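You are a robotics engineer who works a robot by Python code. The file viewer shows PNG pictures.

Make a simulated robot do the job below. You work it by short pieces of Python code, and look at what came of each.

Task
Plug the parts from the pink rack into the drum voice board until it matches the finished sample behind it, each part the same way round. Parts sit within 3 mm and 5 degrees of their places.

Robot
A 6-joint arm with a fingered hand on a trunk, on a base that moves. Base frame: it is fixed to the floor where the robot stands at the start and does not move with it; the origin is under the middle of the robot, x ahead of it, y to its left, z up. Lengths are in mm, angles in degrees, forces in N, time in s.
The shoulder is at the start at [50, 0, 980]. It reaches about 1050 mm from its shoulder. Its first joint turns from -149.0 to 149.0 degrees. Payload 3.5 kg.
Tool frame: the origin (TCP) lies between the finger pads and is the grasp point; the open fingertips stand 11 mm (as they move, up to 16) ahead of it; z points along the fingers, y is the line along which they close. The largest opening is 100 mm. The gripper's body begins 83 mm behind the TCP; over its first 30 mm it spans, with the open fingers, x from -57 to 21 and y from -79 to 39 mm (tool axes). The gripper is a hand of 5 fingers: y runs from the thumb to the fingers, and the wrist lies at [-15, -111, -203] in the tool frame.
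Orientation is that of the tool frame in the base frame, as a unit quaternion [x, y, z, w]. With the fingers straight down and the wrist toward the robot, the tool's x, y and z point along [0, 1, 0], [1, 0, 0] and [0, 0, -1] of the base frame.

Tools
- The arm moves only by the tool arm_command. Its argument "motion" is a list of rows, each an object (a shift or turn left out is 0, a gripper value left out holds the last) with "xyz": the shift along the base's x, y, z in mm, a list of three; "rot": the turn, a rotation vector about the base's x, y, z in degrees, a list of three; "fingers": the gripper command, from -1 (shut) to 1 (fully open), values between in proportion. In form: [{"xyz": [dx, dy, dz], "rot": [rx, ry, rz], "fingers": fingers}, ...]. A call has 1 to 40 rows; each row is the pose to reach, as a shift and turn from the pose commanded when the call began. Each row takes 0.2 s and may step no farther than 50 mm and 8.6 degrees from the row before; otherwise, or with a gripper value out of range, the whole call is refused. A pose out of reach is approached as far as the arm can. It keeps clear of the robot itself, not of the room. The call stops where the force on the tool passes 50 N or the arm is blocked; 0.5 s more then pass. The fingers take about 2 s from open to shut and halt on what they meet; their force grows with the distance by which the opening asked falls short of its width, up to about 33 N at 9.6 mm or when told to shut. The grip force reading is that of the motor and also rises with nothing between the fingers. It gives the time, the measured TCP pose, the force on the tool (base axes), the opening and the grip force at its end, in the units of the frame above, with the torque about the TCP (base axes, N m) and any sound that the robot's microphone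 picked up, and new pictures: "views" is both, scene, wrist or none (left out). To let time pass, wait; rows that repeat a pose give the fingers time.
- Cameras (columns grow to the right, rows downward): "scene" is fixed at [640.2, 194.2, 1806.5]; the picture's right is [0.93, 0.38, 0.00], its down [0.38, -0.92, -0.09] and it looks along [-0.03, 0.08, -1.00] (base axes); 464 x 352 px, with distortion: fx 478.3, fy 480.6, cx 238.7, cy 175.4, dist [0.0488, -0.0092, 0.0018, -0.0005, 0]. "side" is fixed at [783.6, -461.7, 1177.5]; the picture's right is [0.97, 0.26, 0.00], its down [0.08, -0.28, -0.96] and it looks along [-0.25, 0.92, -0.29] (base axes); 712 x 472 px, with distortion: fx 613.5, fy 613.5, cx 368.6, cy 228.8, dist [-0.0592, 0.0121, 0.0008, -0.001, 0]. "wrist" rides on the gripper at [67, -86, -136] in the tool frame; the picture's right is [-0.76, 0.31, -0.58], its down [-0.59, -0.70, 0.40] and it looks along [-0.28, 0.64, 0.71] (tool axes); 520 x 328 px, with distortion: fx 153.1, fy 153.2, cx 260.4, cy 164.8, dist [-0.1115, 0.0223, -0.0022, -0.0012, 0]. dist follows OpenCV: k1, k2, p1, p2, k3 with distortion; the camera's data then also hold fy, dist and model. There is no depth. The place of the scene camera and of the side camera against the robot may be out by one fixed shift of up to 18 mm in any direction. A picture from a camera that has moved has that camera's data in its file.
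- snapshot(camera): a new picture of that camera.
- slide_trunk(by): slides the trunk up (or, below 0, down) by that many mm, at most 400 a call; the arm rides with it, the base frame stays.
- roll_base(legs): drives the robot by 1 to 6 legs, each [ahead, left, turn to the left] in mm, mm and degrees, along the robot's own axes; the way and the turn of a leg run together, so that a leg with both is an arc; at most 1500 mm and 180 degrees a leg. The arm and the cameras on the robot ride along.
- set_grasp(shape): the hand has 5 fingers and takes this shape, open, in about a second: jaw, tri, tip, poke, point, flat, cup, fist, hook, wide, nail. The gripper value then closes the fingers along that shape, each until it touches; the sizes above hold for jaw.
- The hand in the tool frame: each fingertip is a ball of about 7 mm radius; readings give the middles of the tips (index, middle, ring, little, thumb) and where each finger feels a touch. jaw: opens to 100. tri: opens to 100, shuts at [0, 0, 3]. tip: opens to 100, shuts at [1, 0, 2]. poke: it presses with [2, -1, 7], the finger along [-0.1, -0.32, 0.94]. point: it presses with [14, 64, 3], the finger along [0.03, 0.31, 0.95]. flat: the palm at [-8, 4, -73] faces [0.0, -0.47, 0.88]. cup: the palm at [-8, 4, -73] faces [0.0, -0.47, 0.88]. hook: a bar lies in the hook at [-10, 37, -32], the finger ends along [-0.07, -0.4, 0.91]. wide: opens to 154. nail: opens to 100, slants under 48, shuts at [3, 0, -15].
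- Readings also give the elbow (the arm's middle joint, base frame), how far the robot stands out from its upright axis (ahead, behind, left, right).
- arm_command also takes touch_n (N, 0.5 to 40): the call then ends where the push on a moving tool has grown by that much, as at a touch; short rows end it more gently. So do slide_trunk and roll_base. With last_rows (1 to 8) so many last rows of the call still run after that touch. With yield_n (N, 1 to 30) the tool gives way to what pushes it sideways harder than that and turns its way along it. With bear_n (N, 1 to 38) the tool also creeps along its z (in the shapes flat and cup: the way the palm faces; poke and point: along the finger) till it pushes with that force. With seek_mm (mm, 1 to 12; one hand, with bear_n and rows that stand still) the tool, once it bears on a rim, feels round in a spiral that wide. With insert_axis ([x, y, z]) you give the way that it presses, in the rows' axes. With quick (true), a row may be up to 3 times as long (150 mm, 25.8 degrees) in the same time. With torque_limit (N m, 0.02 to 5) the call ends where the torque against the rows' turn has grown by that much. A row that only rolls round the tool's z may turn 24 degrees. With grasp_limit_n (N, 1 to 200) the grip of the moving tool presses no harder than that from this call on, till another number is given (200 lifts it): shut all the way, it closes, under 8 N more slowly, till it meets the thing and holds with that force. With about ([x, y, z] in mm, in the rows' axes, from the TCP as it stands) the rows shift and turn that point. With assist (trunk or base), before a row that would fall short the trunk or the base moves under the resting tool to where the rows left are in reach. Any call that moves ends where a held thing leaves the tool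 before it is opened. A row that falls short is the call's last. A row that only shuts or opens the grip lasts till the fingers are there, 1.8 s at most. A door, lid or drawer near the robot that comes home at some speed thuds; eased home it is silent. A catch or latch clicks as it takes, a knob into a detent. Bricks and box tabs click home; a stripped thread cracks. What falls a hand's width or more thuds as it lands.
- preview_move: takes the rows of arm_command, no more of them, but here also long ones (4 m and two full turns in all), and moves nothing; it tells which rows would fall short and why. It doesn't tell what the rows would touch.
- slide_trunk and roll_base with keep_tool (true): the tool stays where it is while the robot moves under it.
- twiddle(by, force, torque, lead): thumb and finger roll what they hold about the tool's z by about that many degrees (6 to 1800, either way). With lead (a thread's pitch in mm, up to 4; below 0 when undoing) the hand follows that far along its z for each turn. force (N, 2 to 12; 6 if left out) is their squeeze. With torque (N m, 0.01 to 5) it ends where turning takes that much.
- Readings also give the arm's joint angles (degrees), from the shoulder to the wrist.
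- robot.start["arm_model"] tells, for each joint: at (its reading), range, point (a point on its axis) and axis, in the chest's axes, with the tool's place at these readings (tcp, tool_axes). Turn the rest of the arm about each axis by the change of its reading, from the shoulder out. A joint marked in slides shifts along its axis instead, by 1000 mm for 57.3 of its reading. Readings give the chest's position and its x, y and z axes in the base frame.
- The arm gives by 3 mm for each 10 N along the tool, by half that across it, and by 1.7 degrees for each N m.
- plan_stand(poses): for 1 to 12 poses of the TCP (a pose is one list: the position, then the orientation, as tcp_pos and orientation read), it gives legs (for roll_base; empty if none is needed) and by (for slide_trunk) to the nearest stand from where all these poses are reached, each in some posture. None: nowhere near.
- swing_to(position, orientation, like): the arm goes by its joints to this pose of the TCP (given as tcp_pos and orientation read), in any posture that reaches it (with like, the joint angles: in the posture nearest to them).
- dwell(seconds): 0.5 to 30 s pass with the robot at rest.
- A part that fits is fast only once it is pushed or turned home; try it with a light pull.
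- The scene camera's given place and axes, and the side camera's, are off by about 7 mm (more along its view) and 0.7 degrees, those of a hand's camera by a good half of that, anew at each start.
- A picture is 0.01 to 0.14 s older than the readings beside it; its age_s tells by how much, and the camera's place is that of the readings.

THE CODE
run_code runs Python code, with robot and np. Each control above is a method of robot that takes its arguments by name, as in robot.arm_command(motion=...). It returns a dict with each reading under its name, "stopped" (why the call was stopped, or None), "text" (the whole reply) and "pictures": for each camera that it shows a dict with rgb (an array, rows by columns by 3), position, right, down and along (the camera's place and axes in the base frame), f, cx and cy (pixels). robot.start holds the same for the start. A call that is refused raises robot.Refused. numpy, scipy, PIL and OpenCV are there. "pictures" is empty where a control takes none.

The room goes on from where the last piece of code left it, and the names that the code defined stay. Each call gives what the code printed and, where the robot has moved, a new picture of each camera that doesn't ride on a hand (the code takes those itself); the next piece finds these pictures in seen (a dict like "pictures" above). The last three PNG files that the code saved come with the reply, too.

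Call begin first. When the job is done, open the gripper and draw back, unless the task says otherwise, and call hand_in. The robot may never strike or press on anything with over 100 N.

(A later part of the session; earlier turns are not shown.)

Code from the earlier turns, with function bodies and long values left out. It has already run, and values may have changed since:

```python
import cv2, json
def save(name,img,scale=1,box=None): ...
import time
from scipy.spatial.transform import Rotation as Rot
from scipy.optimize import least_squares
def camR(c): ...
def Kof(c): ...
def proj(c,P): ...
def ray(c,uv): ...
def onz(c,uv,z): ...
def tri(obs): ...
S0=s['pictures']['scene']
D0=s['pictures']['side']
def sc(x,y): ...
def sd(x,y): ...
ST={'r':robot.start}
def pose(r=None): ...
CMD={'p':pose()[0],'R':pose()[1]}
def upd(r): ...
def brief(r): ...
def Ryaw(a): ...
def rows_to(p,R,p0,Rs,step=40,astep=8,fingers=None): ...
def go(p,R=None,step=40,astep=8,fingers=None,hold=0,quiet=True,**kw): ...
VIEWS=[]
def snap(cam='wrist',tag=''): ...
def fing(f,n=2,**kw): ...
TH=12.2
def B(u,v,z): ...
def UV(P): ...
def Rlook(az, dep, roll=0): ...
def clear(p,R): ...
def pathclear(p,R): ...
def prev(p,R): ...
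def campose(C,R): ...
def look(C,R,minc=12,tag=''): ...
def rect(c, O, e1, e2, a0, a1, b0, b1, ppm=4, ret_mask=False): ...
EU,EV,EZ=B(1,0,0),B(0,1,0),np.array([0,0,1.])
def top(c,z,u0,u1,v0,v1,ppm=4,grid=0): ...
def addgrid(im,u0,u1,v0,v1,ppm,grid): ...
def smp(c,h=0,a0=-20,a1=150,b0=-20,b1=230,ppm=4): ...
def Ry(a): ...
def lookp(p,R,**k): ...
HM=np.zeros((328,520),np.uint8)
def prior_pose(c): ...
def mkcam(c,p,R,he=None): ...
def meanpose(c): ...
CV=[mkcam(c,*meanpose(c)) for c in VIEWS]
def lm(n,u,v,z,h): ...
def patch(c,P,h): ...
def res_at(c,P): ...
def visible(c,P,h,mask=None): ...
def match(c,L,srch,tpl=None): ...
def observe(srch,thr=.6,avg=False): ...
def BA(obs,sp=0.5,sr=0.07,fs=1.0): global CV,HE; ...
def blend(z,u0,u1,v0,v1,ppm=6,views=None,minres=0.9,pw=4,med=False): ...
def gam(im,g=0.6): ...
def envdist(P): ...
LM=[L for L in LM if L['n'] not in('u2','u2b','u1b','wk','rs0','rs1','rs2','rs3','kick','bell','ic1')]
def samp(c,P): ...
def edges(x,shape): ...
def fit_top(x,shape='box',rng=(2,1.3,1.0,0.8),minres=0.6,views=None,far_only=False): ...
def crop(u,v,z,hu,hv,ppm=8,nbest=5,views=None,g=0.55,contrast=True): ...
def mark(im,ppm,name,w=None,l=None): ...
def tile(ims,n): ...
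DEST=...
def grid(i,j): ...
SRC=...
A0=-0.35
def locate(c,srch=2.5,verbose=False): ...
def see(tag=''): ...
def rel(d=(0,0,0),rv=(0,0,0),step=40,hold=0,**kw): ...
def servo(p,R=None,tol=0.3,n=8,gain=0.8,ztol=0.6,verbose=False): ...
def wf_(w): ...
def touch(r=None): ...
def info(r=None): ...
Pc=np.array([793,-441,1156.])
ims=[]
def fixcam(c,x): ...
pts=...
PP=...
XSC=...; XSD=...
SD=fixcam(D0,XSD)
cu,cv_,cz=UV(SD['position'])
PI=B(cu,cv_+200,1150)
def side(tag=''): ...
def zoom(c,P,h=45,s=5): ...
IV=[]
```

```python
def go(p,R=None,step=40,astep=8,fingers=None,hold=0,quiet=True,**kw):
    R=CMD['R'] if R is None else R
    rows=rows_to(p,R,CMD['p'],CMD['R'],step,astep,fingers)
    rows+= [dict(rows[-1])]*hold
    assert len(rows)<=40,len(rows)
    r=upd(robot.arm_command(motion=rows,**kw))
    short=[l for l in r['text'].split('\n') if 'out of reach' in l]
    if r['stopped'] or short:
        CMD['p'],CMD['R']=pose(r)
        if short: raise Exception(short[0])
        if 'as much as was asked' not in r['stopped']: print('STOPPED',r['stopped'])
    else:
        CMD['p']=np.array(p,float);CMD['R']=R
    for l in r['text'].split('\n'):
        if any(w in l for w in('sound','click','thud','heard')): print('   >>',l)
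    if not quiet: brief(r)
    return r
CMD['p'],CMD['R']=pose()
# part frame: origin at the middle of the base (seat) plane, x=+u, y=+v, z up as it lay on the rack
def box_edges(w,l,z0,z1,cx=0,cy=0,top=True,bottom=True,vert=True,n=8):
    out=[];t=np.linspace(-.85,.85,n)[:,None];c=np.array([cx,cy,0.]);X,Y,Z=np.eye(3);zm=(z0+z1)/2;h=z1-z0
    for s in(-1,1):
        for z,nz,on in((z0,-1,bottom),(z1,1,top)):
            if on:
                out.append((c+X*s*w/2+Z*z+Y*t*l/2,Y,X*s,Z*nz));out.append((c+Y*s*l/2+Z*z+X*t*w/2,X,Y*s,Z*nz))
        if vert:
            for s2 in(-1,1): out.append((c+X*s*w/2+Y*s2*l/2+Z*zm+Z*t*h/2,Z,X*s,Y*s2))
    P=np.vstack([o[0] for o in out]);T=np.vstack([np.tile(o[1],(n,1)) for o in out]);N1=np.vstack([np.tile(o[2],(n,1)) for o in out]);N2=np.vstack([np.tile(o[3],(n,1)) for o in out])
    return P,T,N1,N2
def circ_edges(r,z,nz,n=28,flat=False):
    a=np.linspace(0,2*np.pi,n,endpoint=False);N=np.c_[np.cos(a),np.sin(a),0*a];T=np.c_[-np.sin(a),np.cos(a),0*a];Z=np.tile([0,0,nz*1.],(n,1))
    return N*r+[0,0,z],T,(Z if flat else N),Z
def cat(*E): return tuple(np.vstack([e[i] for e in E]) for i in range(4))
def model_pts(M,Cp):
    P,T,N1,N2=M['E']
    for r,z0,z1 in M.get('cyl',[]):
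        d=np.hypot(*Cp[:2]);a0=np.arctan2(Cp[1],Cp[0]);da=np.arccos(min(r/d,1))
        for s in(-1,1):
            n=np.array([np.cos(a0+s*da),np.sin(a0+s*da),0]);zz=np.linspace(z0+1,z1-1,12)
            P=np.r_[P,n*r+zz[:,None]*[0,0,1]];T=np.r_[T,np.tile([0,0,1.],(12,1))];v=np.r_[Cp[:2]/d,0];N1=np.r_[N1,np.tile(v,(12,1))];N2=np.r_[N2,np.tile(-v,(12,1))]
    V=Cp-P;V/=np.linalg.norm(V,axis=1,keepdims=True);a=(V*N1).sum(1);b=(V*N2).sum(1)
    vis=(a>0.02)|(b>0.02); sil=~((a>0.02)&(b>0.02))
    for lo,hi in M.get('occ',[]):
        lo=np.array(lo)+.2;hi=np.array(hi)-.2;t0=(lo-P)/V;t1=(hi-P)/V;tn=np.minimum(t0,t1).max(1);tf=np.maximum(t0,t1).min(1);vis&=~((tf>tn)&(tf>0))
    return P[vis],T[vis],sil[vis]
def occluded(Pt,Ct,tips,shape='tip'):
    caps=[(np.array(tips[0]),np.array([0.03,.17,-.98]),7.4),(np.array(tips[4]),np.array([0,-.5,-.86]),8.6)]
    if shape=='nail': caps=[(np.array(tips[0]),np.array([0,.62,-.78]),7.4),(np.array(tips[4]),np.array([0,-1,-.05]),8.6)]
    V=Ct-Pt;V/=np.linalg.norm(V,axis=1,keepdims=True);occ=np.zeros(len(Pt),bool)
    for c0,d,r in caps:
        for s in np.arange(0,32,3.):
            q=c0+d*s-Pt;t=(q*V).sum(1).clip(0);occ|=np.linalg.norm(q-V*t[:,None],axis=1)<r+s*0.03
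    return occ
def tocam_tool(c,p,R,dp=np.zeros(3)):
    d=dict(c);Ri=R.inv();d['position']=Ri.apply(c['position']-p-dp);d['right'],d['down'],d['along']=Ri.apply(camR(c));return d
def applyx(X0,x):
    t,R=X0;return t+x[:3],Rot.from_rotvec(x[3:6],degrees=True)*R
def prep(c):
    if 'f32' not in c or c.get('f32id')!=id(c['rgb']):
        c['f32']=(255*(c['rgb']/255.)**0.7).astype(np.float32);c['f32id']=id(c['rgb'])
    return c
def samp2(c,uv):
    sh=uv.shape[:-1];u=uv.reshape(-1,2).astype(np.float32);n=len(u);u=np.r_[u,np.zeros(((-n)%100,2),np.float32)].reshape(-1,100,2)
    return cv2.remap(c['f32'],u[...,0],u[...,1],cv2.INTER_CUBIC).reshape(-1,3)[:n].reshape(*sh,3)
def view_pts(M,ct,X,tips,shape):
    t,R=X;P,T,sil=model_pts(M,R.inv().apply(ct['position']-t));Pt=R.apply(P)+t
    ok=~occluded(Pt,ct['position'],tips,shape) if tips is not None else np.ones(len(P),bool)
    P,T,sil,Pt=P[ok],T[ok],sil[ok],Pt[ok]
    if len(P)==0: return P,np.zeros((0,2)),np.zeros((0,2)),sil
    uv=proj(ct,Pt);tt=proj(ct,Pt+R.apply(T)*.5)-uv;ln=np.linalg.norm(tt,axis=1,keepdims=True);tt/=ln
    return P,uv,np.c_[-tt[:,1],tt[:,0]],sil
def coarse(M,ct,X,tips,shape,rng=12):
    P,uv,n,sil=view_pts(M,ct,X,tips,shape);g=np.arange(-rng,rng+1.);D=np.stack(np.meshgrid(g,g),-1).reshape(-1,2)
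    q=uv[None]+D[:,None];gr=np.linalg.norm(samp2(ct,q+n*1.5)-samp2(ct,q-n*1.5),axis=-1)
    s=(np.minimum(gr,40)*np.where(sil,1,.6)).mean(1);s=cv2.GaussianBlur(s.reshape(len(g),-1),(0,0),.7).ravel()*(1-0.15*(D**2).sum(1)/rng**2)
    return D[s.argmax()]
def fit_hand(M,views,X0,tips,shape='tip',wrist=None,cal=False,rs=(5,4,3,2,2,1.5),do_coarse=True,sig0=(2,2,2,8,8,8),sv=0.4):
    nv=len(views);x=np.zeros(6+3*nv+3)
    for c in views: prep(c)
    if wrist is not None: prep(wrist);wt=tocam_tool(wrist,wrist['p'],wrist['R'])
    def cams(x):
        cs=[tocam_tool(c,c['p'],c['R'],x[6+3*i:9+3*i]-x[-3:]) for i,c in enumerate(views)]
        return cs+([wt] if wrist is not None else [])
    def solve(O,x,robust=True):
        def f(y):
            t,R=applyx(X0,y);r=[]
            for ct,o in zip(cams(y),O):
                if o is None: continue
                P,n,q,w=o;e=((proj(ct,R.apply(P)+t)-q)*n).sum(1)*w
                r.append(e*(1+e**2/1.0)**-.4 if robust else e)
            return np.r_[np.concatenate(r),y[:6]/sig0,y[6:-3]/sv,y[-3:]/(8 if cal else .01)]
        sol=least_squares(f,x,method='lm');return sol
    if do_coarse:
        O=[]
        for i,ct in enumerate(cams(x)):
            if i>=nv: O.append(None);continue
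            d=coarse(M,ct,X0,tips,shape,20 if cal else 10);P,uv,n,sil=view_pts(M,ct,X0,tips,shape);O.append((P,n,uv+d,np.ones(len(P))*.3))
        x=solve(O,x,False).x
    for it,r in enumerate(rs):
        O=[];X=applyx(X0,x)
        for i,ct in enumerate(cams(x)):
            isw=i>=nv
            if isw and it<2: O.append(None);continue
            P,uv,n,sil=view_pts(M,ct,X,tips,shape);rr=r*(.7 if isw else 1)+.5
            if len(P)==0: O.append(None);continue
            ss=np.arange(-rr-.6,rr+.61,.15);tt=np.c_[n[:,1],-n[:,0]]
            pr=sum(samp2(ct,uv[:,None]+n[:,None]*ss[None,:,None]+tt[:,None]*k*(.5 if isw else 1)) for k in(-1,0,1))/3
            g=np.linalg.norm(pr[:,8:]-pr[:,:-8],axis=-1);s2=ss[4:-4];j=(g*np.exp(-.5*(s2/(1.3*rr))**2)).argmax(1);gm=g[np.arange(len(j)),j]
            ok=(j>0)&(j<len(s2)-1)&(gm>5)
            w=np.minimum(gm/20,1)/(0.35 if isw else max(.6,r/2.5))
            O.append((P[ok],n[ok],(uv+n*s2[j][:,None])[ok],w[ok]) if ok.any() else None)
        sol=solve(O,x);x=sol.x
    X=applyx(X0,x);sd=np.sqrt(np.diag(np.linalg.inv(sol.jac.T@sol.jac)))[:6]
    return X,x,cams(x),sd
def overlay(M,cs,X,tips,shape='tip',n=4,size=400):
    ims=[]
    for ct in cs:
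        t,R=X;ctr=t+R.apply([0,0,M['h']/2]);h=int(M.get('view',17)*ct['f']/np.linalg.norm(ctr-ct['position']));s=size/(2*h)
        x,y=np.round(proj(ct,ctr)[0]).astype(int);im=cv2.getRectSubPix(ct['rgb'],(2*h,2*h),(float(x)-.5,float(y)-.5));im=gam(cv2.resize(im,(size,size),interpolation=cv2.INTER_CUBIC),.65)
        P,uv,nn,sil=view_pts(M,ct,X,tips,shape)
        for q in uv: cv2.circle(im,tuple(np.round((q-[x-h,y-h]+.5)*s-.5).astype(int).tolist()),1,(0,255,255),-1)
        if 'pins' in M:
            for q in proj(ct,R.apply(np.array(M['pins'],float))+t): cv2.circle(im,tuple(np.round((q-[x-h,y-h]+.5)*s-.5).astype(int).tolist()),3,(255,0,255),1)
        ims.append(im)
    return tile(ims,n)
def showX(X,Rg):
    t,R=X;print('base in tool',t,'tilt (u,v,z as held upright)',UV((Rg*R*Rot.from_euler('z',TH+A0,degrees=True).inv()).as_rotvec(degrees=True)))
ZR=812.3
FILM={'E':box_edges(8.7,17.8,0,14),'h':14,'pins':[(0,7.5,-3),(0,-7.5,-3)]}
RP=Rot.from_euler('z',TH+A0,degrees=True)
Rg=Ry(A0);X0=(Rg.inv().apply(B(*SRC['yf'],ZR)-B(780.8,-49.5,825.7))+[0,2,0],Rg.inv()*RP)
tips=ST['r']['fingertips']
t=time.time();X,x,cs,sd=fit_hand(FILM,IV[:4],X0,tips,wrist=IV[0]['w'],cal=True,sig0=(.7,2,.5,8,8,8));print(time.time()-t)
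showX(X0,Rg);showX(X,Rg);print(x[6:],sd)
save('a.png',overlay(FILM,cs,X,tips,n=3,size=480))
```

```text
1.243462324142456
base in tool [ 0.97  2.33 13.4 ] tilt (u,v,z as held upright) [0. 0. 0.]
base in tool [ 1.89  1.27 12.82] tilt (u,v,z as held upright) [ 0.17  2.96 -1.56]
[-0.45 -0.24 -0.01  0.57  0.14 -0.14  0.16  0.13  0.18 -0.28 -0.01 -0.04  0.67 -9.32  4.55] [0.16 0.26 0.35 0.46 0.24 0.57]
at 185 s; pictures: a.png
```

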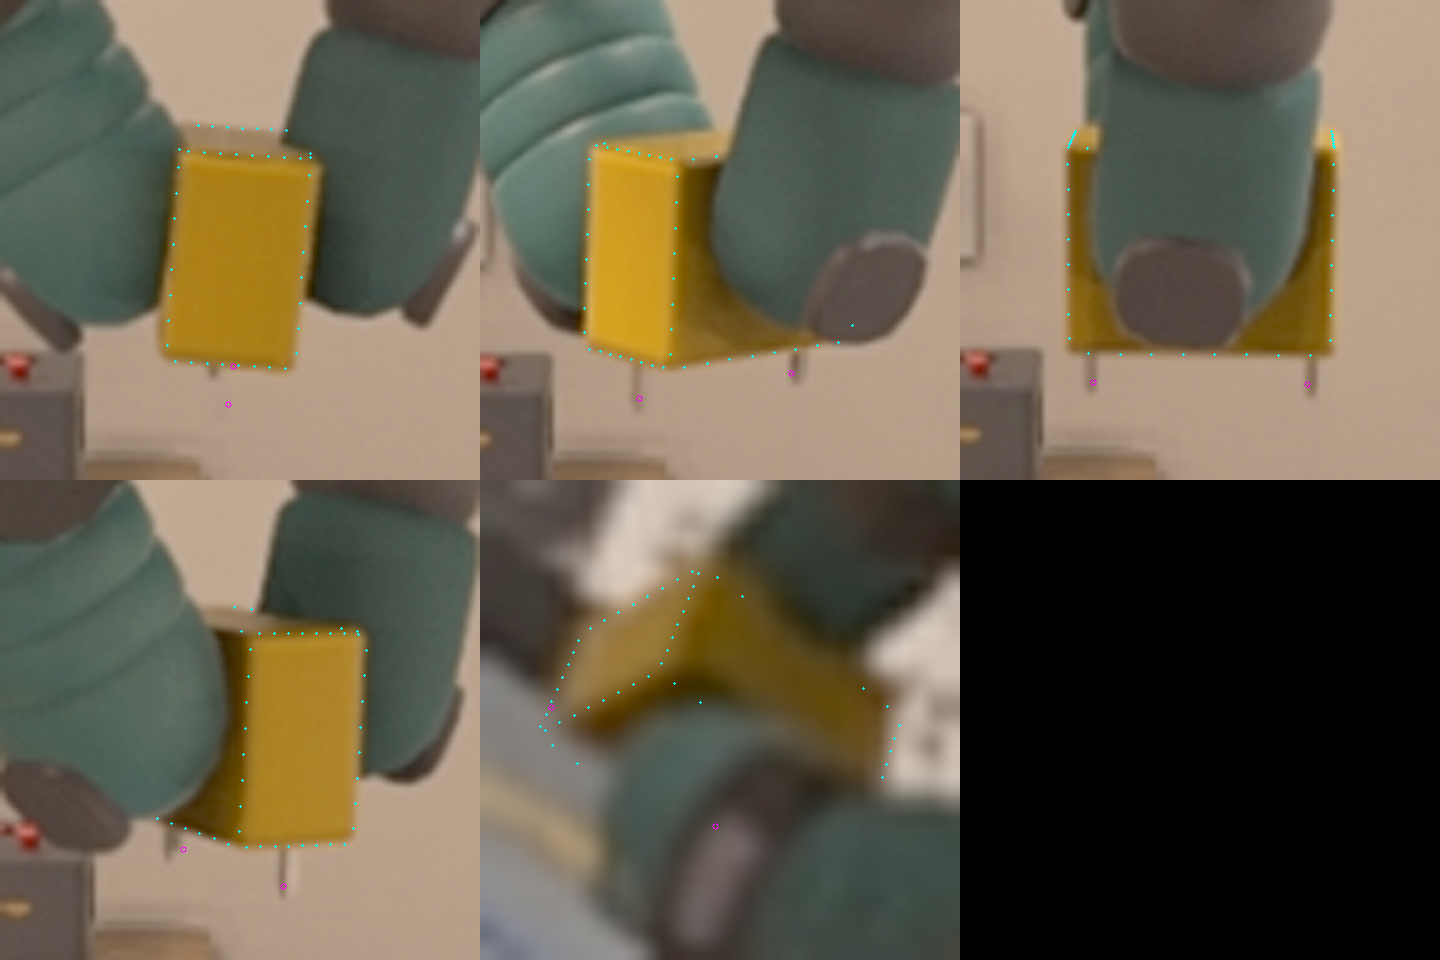

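```python
IV2=[]
for a,dz in ((0,0),(-90,0),(0,0),(0,-1),(-45,0),(0,0)):
    go(PI+[0,0,dz],Ry(A0+a),step=30,astep=6,hold=2);IV2.append(side());info()
r=upd(robot.dwell(seconds=5));IV2.append(side());info()
save('a.png',tile([gam(zoom(c,c['p']+[0,0,-15],50,4),.7) for c in [IV[0]]+IV2],4))
```

```text
t 186.4 p [ 674.12 -406.03 1149.4 ] F [ 0.7  -0.56  0.2 ] w 13.2 gf 11.8 tips [1.9, 11.5, 2.9] [0.8, -8.2, 3.0] ['mean force: [0.17, -0.51, 0.13]', 'touch: [[2.2, 6.8, 2.0], -, -, -, [0.6, -2.6, 4.1]]'] 
t 189.9 p [ 673.64 -406.84 1150.  ] F [-0.14 -0.17  0.1 ] w 13.2 gf 11.7 tips [1.9, 11.5, 2.9] [3.1, -7.5, 3.4] ['mean force: [-0.23, -0.23, 0.0]', 'touch: [[1.7, 7.0, 2.1], -, -, -, [2.9, -2.5, 2.6]]'] 
t 193.5 p [ 673.69 -407.06 1149.6 ] F [-0.08  0.12  0.7 ] w 13.2 gf 12.2 tips [1.9, 11.5, 2.9] [1.8, -7.5, 3.3] ['mean force: [-0.09, 0.43, -0.48]', 'touch: [[1.9, 6.6, 2.1], -, -, -, [2.3, -2.0, 3.3]]'] 
t 194.2 p [ 673.03 -406.82 1148.6 ] F [-0.03  0.82  0.2 ] w 13.2 gf 12.5 tips [1.9, 11.5, 2.9] [1.8, -7.5, 3.3] ['mean force: [0.36, 0.23, 0.14]', 'touch: [[1.9, 7.2, 2.1], -, -, -, [2.0, -2.8, 3.3]]'] 
t 196.5 p [ 673.72 -406.45 1149.7 ] F [-0.4  0.5  0.2] w 13.2 gf 12.1 tips [1.9, 11.5, 2.9] [1.8, -7.5, 3.3] ['mean force: [0.05, -0.19, -0.11]', 'touch: [[2.7, 6.9, 2.0], -, -, -, [2.1, -2.4, 2.3]]'] 
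t 198.7 p [ 673.49 -406.1  1150.1 ] F [0.43 0.11 0.4 ] w 13.2 gf 12.2 tips [1.9, 11.5, 2.9] [1.8, -7.5, 3.3] ['mean force: [0.17, 0.27, 0.21]', 'touch: [[2.0, 6.8, 2.1], -, -, -, [2.3, -2.3, 2.9]]'] 
t 203.7 p [ 673.37 -406.17 1150.  ] F [ 0.29 -0.57 -0.3 ] w 13.3 gf 11.7 tips [1.9, 11.5, 2.9] [1.0, -7.0, 2.4] ['mean force: [-0.05, -0.03, -0.1]', 'touch: [[1.8, 6.2, 2.1], -, -, -, [1.6, -2.5, 3.6]]']
at 204 s; pictures: scene, side, a.png
```

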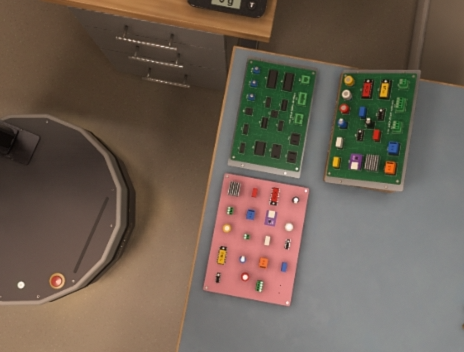

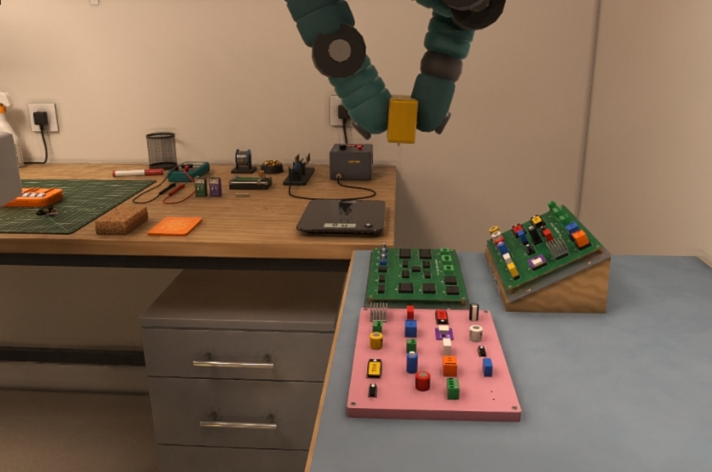

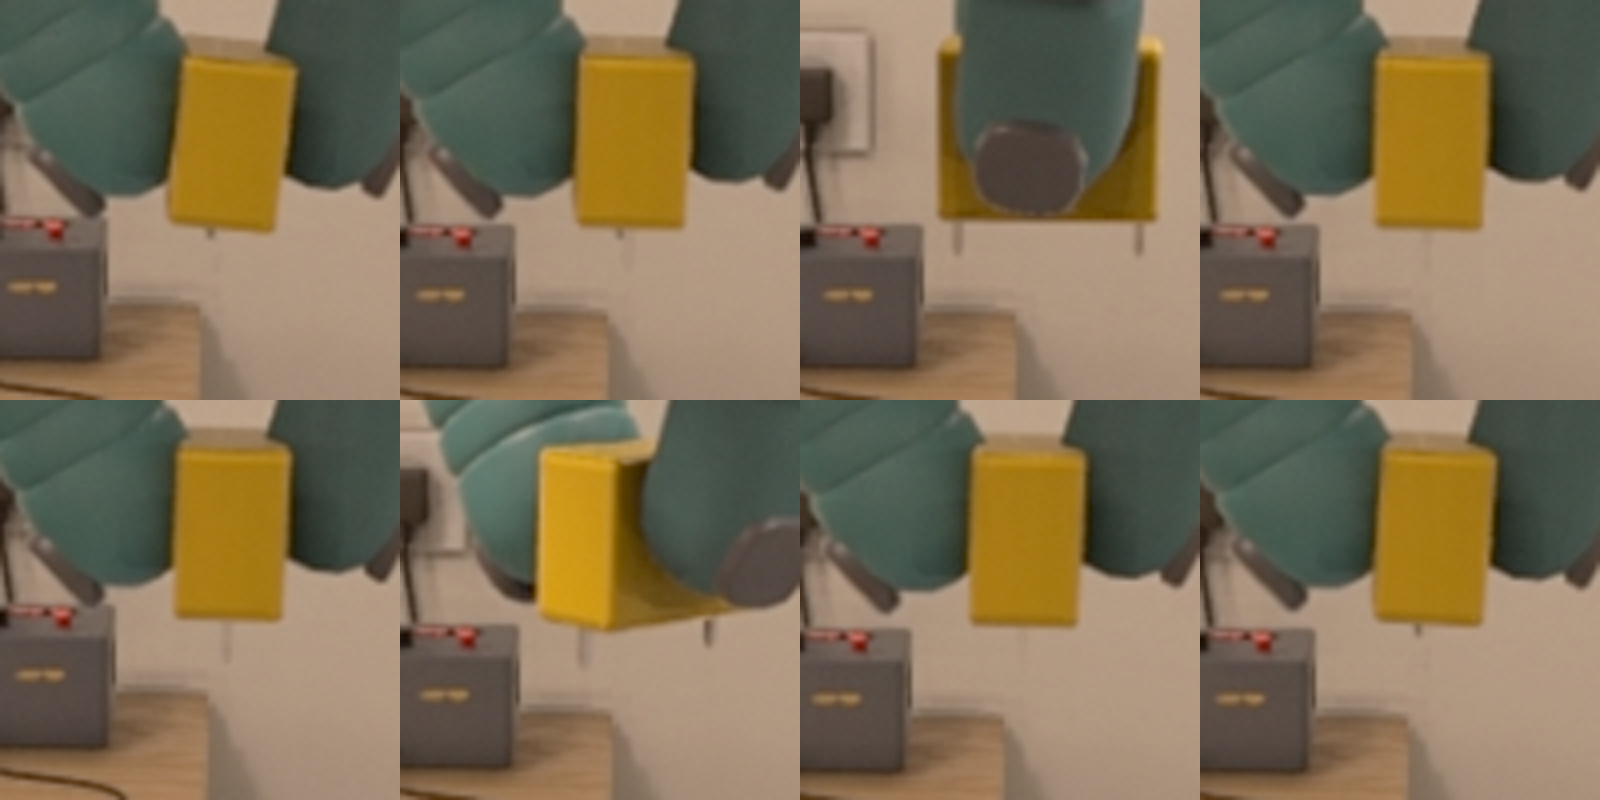

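```python
FILM={'E':box_edges(8.8,17.8,0,13.9),'h':14,'pins':[(0,7.5,-3.8),(0,-7.5,-3.8)]}
Pf=np.array([B(*PP[n]) for n in pts]);Uf=np.array([sd_(*pts[n][1]) for n in pts]) if False else np.array([[330+(pts[n][1][0]+.5)/4-.5,190+(pts[n][1][1]+.5)/4-.5] for n in pts])
def recam(c):
    d=dict(c);k=fixcam(D0,XSD)
    for a in('position','right','down','along'): d[a]=k[a]
    return d
XSD[:3]+=x[-3:]
for it in range(3):
    XSD[3:]=least_squares(lambda y:(proj(fixcam(D0,np.r_[XSD[:3],y]),Pf)-Uf).ravel(),XSD[3:]).x
    vs=[recam(c) for c in IV2+IV[1:4]]
    X,x,cs,sd=fit_hand(FILM,vs,X0,tips,wrist=IV2[3]['w'],cal=True,sig0=(.7,2,.3,8,8,8));showX(X,Rg);print(x[-3:],sd,np.abs(proj(fixcam(D0,XSD),Pf)-Uf).mean())
    XSD[:3]+=x[-3:]
XSD[3:]=least_squares(lambda y:(proj(fixcam(D0,np.r_[XSD[:3],y]),Pf)-Uf).ravel(),XSD[3:]).x
print(XSD,proj(fixcam(D0,XSD),Pf)-Uf);SD=fixcam(D0,XSD)
save('a.png',overlay(FILM,[cs[i] for i in(0,1,4,5,9,10)],X,tips,n=3,size=360))
def tool_for(X,base,Rpart=RP,level=True,Rnom=None):
    t,R=X
    Rt=Rpart*R.inv()
    return np.array(base)-Rt.apply(t),Rt
p,Rt=tool_for(X,B(*DEST['yf'],827));print(UV(p),UV((Rt*Rg.inv()).as_rotvec(degrees=True)))
go(B(680,0,1000),Rt,step=35);go(p+[0,0,40],Rt,step=30);go(p,step=10,hold=2)
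c=servo(p,Rt,verbose=True);info()
def sidecam(c):
    s_=fixcam(robot.snapshot(camera='side')['pictures']['side'],XSD);s_['p']=c['p'];s_['R']=c['R'];return s_
s_=sidecam(c)
save('b.png',overlay(FILM,[tocam_tool(c,c['p'],c['R']),tocam_tool(s_,c['p'],c['R'])],X,ST['r']['fingertips'],n=2,size=600))
```

```text
base in tool [ 2.34  1.6  13.16] tilt (u,v,z as held upright) [ 0.13  1.15 -1.73]
[-0.45  2.73 -0.84] [0.12 0.18 0.23 0.26 0.14 0.45] 0.8108561555814209
base in tool [ 2.37  1.58 13.17] tilt (u,v,z as held upright) [ 0.11  1.27 -1.36]
[ 0.07 -0.14  0.14] [0.12 0.18 0.23 0.27 0.15 0.44] 0.5957148269911112
base in tool [ 2.37  1.59 13.18] tilt (u,v,z as held upright) [ 0.15  1.24 -1.55]
[-0.01 -0.02 -0.  ] [0.12 0.18 0.24 0.27 0.14 0.45] 0.6060514742068879
[ 4.35  4.54 -6.92 -0.38 -0.17 -0.57] [[ 0.67 -0.64]
 [-0.42 -1.06]
 [ 0.37  0.24]
 [-0.9   0.07]
 [ 0.32  0.12]
 [-0.65  0.62]
 [-1.05  0.78]
 [ 1.78  0.04]]
[656.08 215.63 840.15] [-0.15 -1.24  1.55]
  servo [ 0.62 -1.13 -1.17] [ 0.2  -0.39 -0.19] 27
  servo [-0.21 -0.35 -0.31] [ 0.08  0.08 -0.19] 27
  servo [0.03 0.61 1.09] [ 0.07  0.16 -0.16] 27
  servo [0.38 0.5  0.06] [ 0.11  0.15 -0.15] 27
  servo [-0.24  0.34 -0.94] [ 0.12  0.09 -0.18] 26
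  servo [-0.14  0.25  0.95] [ 0.1   0.14 -0.2 ] 27
  servo [-0.77 -0.05  0.18] [ 0.1   0.14 -0.15] 27
  servo [ 0.05 -0.96 -0.58] [ 0.08  0.11 -0.21] 27
t 215.9 p [655.15 216.03 840.7 ] F [0.14 0.17 0.3 ] w 13.3 gf 12.2 tips [1.9, 11.5, 2.9] [0.8, -7.1, 2.9] ['mean force: [0.18, -0.2, 0.36]', 'touch: [[1.8, 7.6, 3.0], -, -, -, [2.7, -1.9, 2.5]]']
at 216 s; pictures: scene, side, a.png, b.png
```

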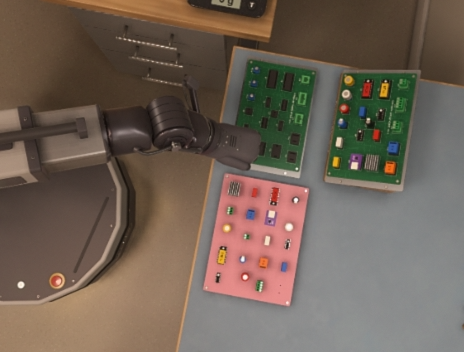

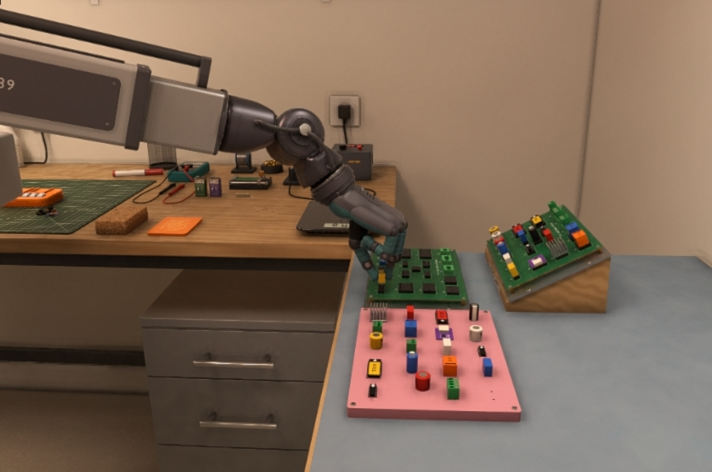

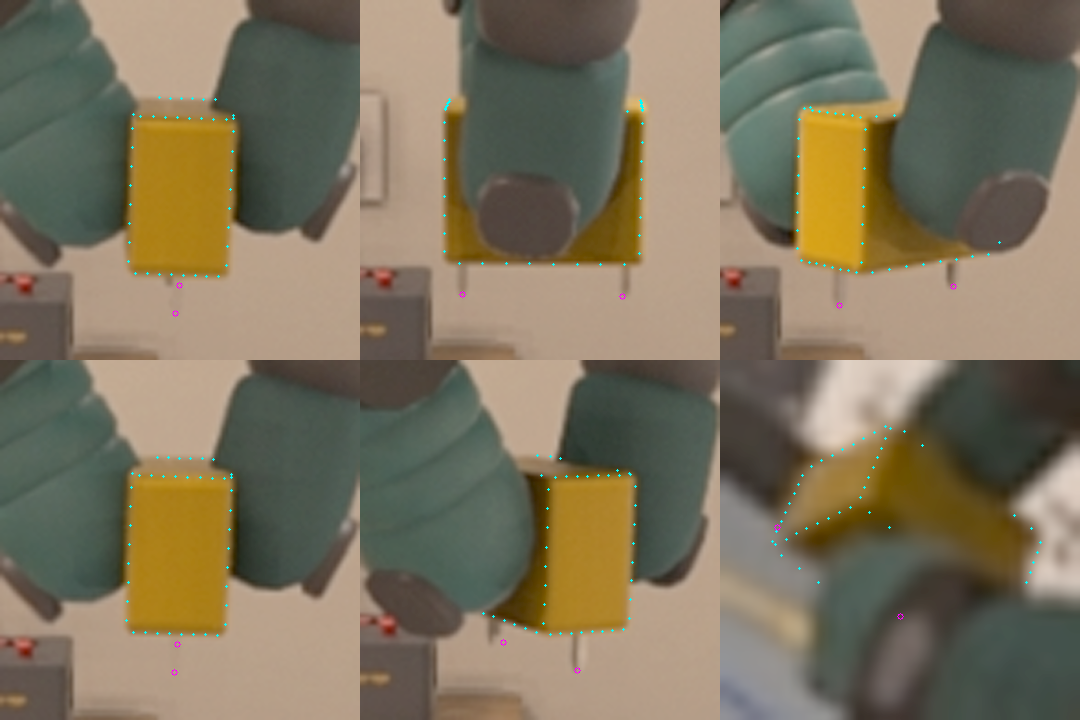

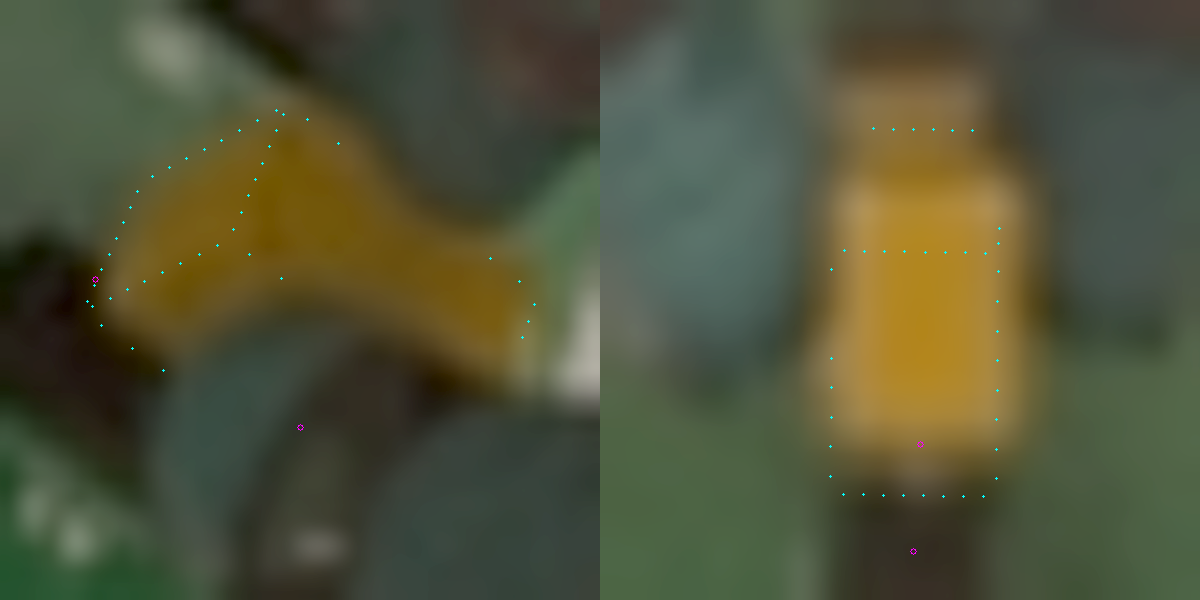

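```python
def drawmap(c,box,s=7):
    x0,y0,x1,y1=box;im=gam(cv2.resize(c['rgb'][y0:y1,x0:x1],None,fx=s,fy=s,interpolation=cv2.INTER_CUBIC),.7)
    def pt(P): return tuple(np.round((proj(c,P)[0]-[x0,y0]+.5)*s-.5).astype(int).tolist())
    def rc(u,v,z,w,l):
        q=[pt(B(u+a*w/2,v+b*l/2,z)) for a,b in((-1,-1),(1,-1),(1,1),(-1,1))]
        for a in q: cv2.circle(im,a,2,(0,255,255),-1)
    for k,(w,l) in {'yf':(9,21),'dac':(21.5,27),'hs':(18,27),'orel':(18,22.5),'brel':(18,22.5),'kick':(19.5,37),'bell':(19.5,37)}.items(): rc(*DEST[k],818.7,w,l)
    for k in('rk','wk','yk'): cv2.circle(im,pt(B(*DEST[k],830.3)),3,(255,0,255),1)
    for k,(z,w,l) in {'rf':(826.2,9,18),'brel':(827.3,15,19.5),'kick':(816.7,14,36),'hs':(828.8,21.5,27),'wf':(826.2,9,18)}.items(): rc(*SRC[k],z,w,l)
    for P in Pf: cv2.circle(im,pt(P),3,(255,0,255),1)
    return im
save('a.png',drawmap(s_,(350,235,510,360),8))
```

```text
at 216 s; pictures: a.png
```

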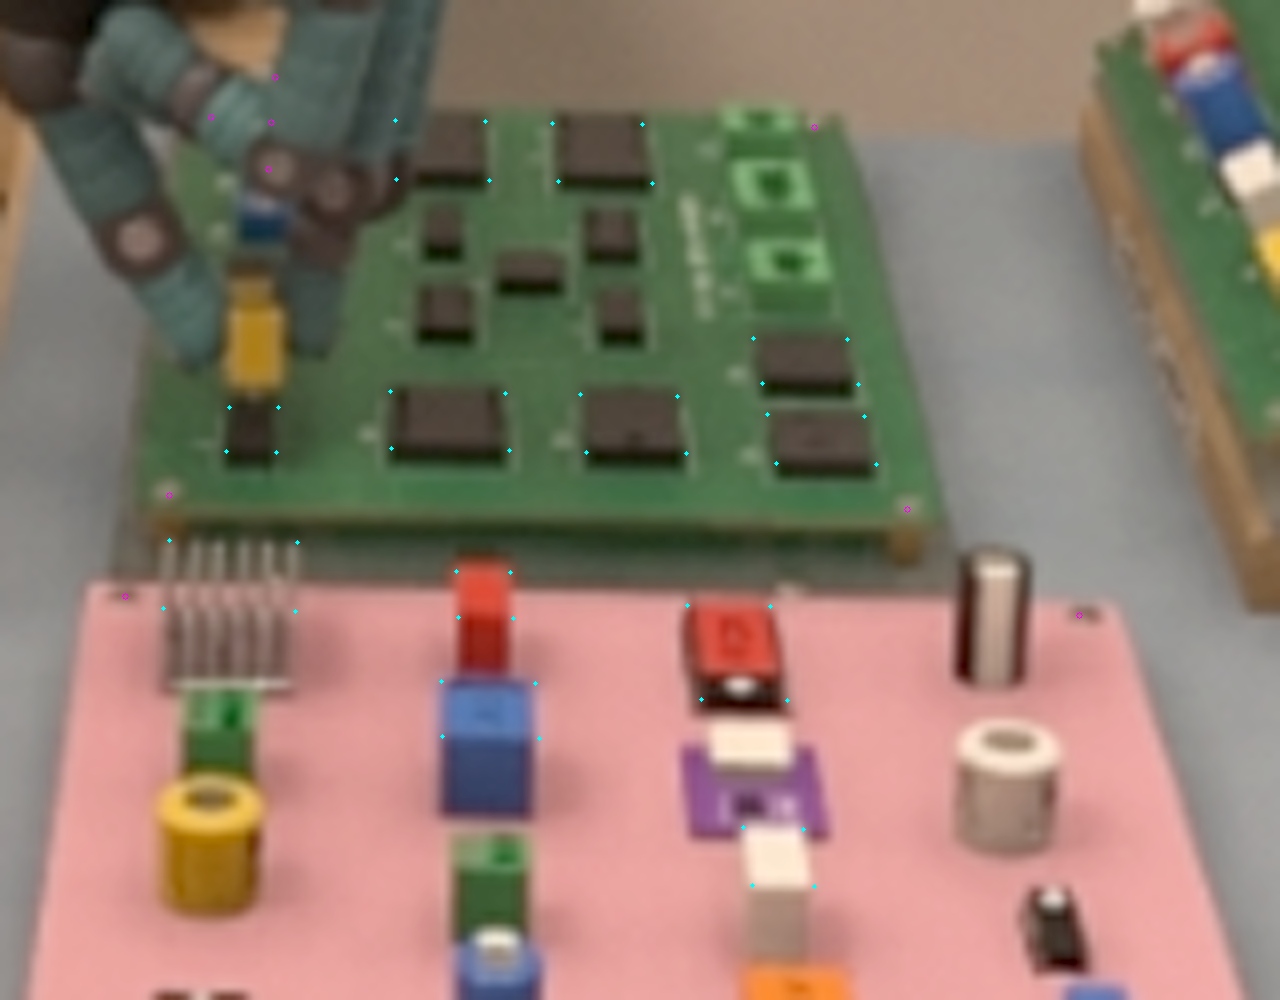

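```python
def baseof(c,X): return UV(c['p']+c['R'].apply(X[0]))
p,Rt=tool_for(X,B(*DEST['yf'],824.5))
c=servo(p,Rt,tol=.4,ztol=.9,gain=.6,n=10);print(baseof(c,X))
for i in range(7):
    r=rel([0,0,-1],step=.5,hold=1,touch_n=2.5);c=see();print(baseof(c,X),end=' ');info()
    if r['stopped']: break
s_=sidecam(c)
save('b.png',overlay(FILM,[tocam_tool(c,c['p'],c['R']),tocam_tool(s_,c['p'],c['R'])],X,ST['r']['fingertips'],n=2,size=500))
```

```text
[657.44 217.59 824.31]
[657.75 217.9  822.9 ] t 223.1 p [655.83 215.88 835.7 ] F [-0.38 -0.33  0.1 ] w 13.0 gf 12.3 tips [1.9, 11.5, 2.9] [0.9, -8.3, 3.5] ['touch: [[2.2, 7.1, 2.3], -, -, -, [2.6, -2.4, 3.4]]'] 
[657.46 217.84 821.56] t 223.9 p [655.71 215.3  834.7 ] F [-0.21  0.45  0.  ] w 13.0 gf 11.7 tips [1.9, 11.5, 2.9] [0.9, -8.3, 3.5] ['touch: [[2.2, 6.6, 1.5], -, -, -, [1.8, -2.6, 3.5]]'] 
[657.5  217.9  821.66] t 224.7 p [655.82 215.37 834.8 ] F [0.13 0.59 0.3 ] w 13.0 gf 11.8 tips [1.9, 11.5, 2.9] [0.9, -8.3, 3.5] ['touch: [[2.3, 7.2, 1.8], -, -, -, [1.8, -1.2, 3.2]]'] 
[657.97 218.18 820.57] t 225.5 p [655.41 216.28 833.2 ] F [-0.79 -0.34  0.8 ] w 13.0 gf 12.2 tips [1.9, 11.5, 2.9] [1.9, -8.5, 2.9] ['touch: [[2.1, 7.8, 2.1], -, -, -, [2.6, -2.2, 3.3]]'] 
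[657.39 218.21 819.77] t 226.3 p [654.87 214.76 832.8 ] F [-0.47  0.2   1.7 ] w 13.0 gf 11.4 tips [1.9, 11.5, 2.9] [1.9, -8.5, 2.9] ['touch: [[1.8, 7.1, 1.7], -, -, -, [2.7, -2.1, 3.3]]'] 
[657.67 218.32 818.94] t 227.1 p [656.1  215.21 832.6 ] F [-1.79  0.69  0.4 ] w 13.0 gf 12.0 tips [2.8, 10.8, 2.4] [1.9, -8.5, 2.9] ['touch: [[2.0, 7.4, 2.2], -, -, -, [1.9, -2.5, 2.7]]'] 
[657.35 218.23 818.15] t 227.9 p [655.59 215.73 831.9 ] F [ 0.22 -0.87  0.7 ] w 13.0 gf 12.0 tips [2.1, 11.8, 3.4] [1.9, -8.5, 2.9] ['touch: [[1.7, 7.0, 1.7], -, -, -, [1.7, -1.8, 3.3]]']
at 228 s; pictures: scene, side, b.png
```

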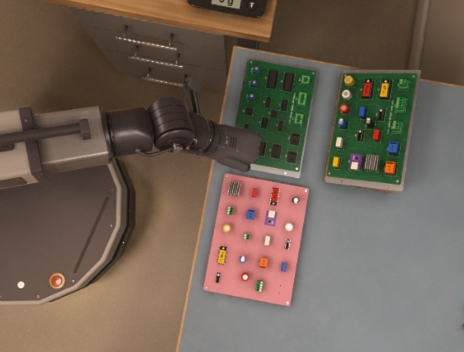

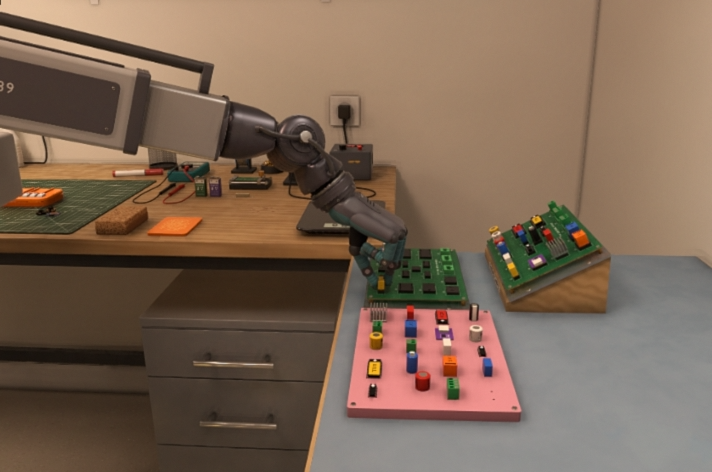

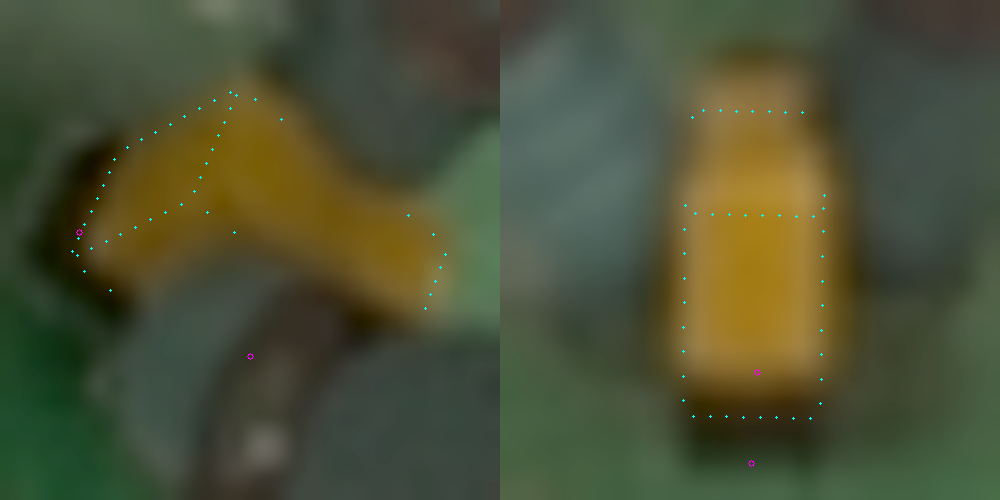

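```python
def fz(r=None):
    r=r or ST['r'];return UV(np.array(r.get('mean force',r['wrist_force']),float))
for i in range(6):
    r=rel([0,0,-.8],step=.8,hold=3);c=see();print(baseof(c,X),end=' ');info()
    if fz()[2]>4: break
s_=sidecam(c)
save('b.png',overlay(FILM,[tocam_tool(c,c['p'],c['R']),tocam_tool(s_,c['p'],c['R'])],X,ST['r']['fingertips'],n=2,size=500))
```

```text
>> heard: snap
[657.42 218.03 817.69] t 228.8 p [655.65 215.51 831.6 ] F [-0.61 -1.4   3.4 ] w 12.9 gf 12.0 tips [1.5, 10.8, 2.0] [1.9, -8.5, 2.9] ['mean force: [-0.16, -0.84, 2.83]', 'touch: [[2.1, 6.7, 1.8], -, -, -, [1.7, -1.9, 2.6]]', 'heard: snap'] 
[657.52 218.16 817.28] t 229.7 p [656.22 215.29 830.5 ] F [-1.57 -1.6   5.9 ] w 13.0 gf 12.2 tips [1.5, 10.8, 2.0] [1.9, -8.5, 2.9] ['mean force: [-1.4, -1.72, 5.08]', 'touch: [[1.9, 6.7, 1.8], -, -, -, [2.0, -1.7, 3.5]]']
at 230 s; pictures: scene, side, b.png
```

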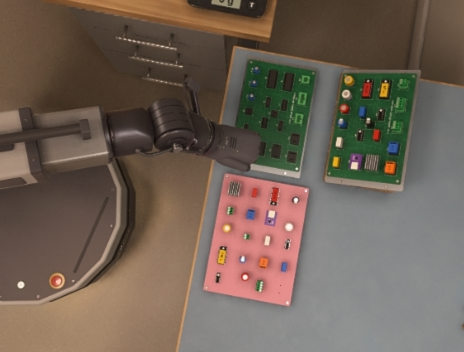

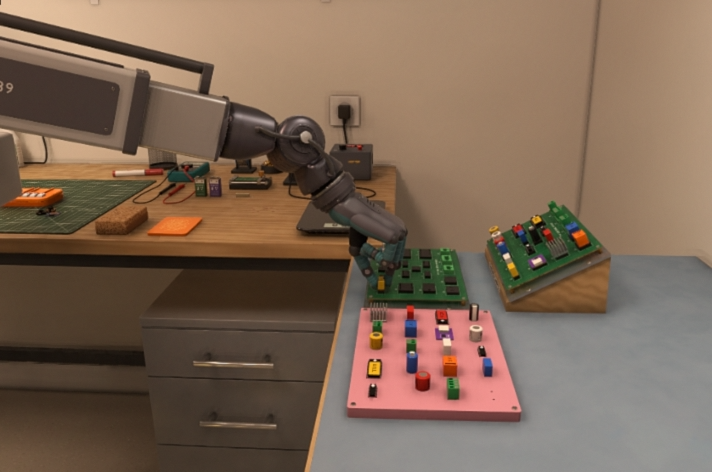

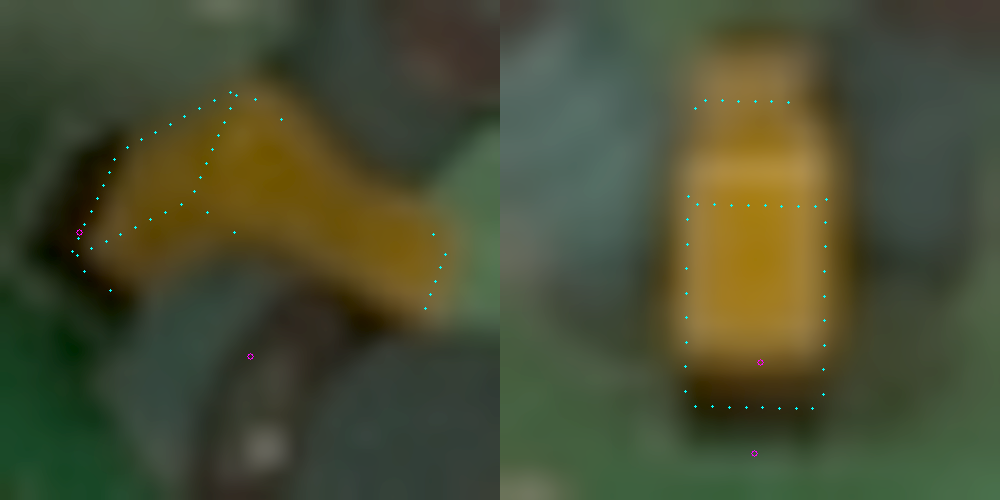

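```python
for i in range(5):
    r=rel([0,0,.8],step=.8,hold=3);c=see();print(baseof(c,X),fz())
    if fz()[2]<-1.5: break
r=rel([0,0,-.8],hold=2);print(fz())
r=fing(wf_(17),n=3);info()
r=rel([0,0,30],step=5,hold=1);info()
r=go(B(700,170,880),Ry(A0),hold=2);c=see()
def check(k,z,c,w=None,l=None,hu=16,hv=22):
    return mark(gam(rect(c,B(*DEST[k],z),EU,EV,-hu,hu,-hv,hv,8),.7),8,k,w,l)
s_=sidecam(c)
save('a.png',check('yf',832.7,c,9,18));save('b.png',drawmap(s_,(350,235,510,360),5))
```

```text
[657.53 218.13 817.51] [-1.62 -1.5   3.64]
[657.79 218.15 817.66] [-1.82 -1.51  1.57]
[657.45 218.05 817.9 ] [-0.64 -1.24  0.97]
[657.32 217.97 818.15] [ 1.03 -0.56 -1.59]
[-1.01 -0.66 -0.69]
t 235.9 p [655.7  214.79 831.9 ] F [-0.64  0.34 -0.7 ] w 20.4 gf 0.0 tips [-0.2, 16.1, 3.0] [0.1, -13.7, 2.0] ['mean force: [-0.36, -0.23, 0.27]'] 
t 237.8 p [655.06 215.13 861.1 ] F [-0.48 -0.31 -0.2 ] w 17.2 gf 0.0 tips [-0.2, 16.1, 3.0] [-0.4, -17.0, 2.7] []
at 239 s; pictures: scene, side, a.png, b.png
```

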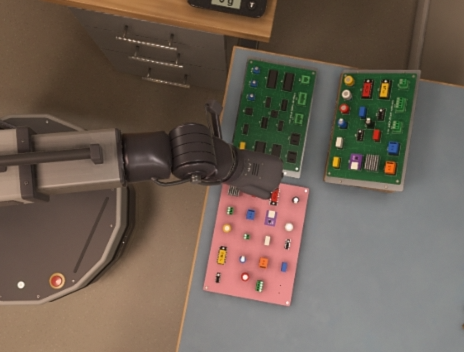

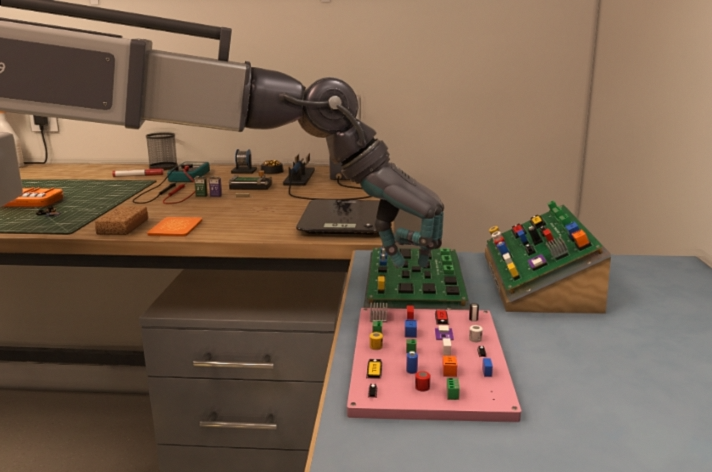

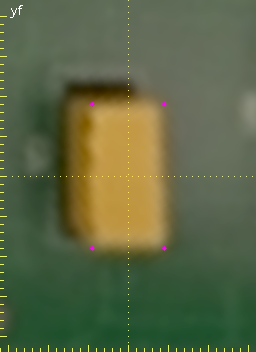

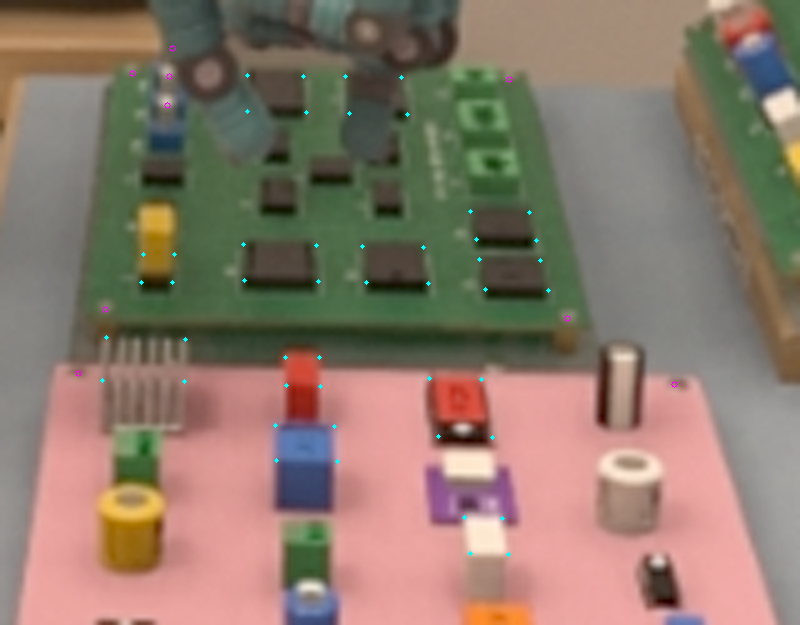

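```python
DONE=['yf']
for L in LM:
    if L['n'] in('c5',): L['on']=False
go(B(680,0,1000),Ry(A0),step=40);go(PI+[0,0,5],Ry(A0),hold=2)
def toolview(c,y0=-50,y1=50,z0=-45,z1=17,ppm=7):
    R=c['R'];im=rect(c,c['p'],R.apply([0,1,0]),R.apply([0,0,-1]),y0,y1,-z1,-z0,ppm);im=gam(im,.7)
    for y in range(y0,y1,5): cv2.line(im,((y-y0)*ppm,0),((y-y0)*ppm,6 if y%10 else 12),(255,255,0))
    for z in range(z0,z1,5):
        cv2.line(im,(0,(z-z0)*ppm),(10,(z-z0)*ppm),(255,255,0));cv2.putText(im,str(z),(12,(z-z0)*ppm+4),0,.35,(255,255,0))
    im[::5,(0-y0)*ppm]=(255,255,0)
    for k in(0,4):
        t=ST['r']['fingertips'][k];cv2.circle(im,(int((t[1]-y0)*ppm),int((t[2]-z0)*ppm)),3,(255,0,255),-1)
    return im
ims=[]
for sh,ws in(('tip',(36,15,7)),('nail',(36,15,7))):
    upd(robot.set_grasp(shape=sh))
    for w in ws:
        fing(wf_(w),n=3);info();ims.append(toolview(side(),ppm=6))
save('a.png',tile(ims,3))
```

```text
t 247.3 p [ 673.42 -405.47 1156.3 ] F [0.67 0.26 0.4 ] w 37.9 gf 0.1 tips [-0.4, 23.6, 4.9] [0.1, -26.7, 3.2] ['mean force: [-0.02, -0.07, 0.12]'] 
t 248.9 p [ 673.42 -405.47 1156.3 ] F [-0.67 -0.26  0.4 ] w 14.1 gf 0.0 tips [1.1, 15.5, 3.1] [0.6, -15.7, 3.0] ['mean force: [0.09, 0.14, 0.04]'] 
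t 249.9 p [ 673.42 -405.47 1156.3 ] F [-0.37  0.18  0.  ] w 6.2 gf 0.1 tips [1.0, 9.8, 2.2] [0.1, -11.4, 2.9] ['mean force: [-0.03, 0.26, -0.17]'] 
t 253.1 p [ 673.42 -405.47 1156.3 ] F [-0.28  1.08  0.3 ] w 36.4 gf 0.0 tips [2.8, 25.0, -14.4] [2.4, -25.5, -15.8] ['mean force: [0.16, -0.02, 0.02]'] 
t 254.9 p [ 673.42 -405.47 1156.2 ] F [-0.98  0.21  0.  ] w 14.8 gf 0.0 tips [3.7, 14.8, -13.8] [2.6, -14.6, -15.7] ['mean force: [0.06, -0.17, -0.02]'] 
t 256.3 p [ 673.42 -405.47 1156.3 ] F [-0.2   0.96 -0.2 ] w 6.2 gf 0.1 tips [3.8, 10.9, -14.6] [3.3, -12.2, -14.9] ['mean force: [-0.07, 0.06, -0.22]']
at 256 s; pictures: scene, side, a.png
```

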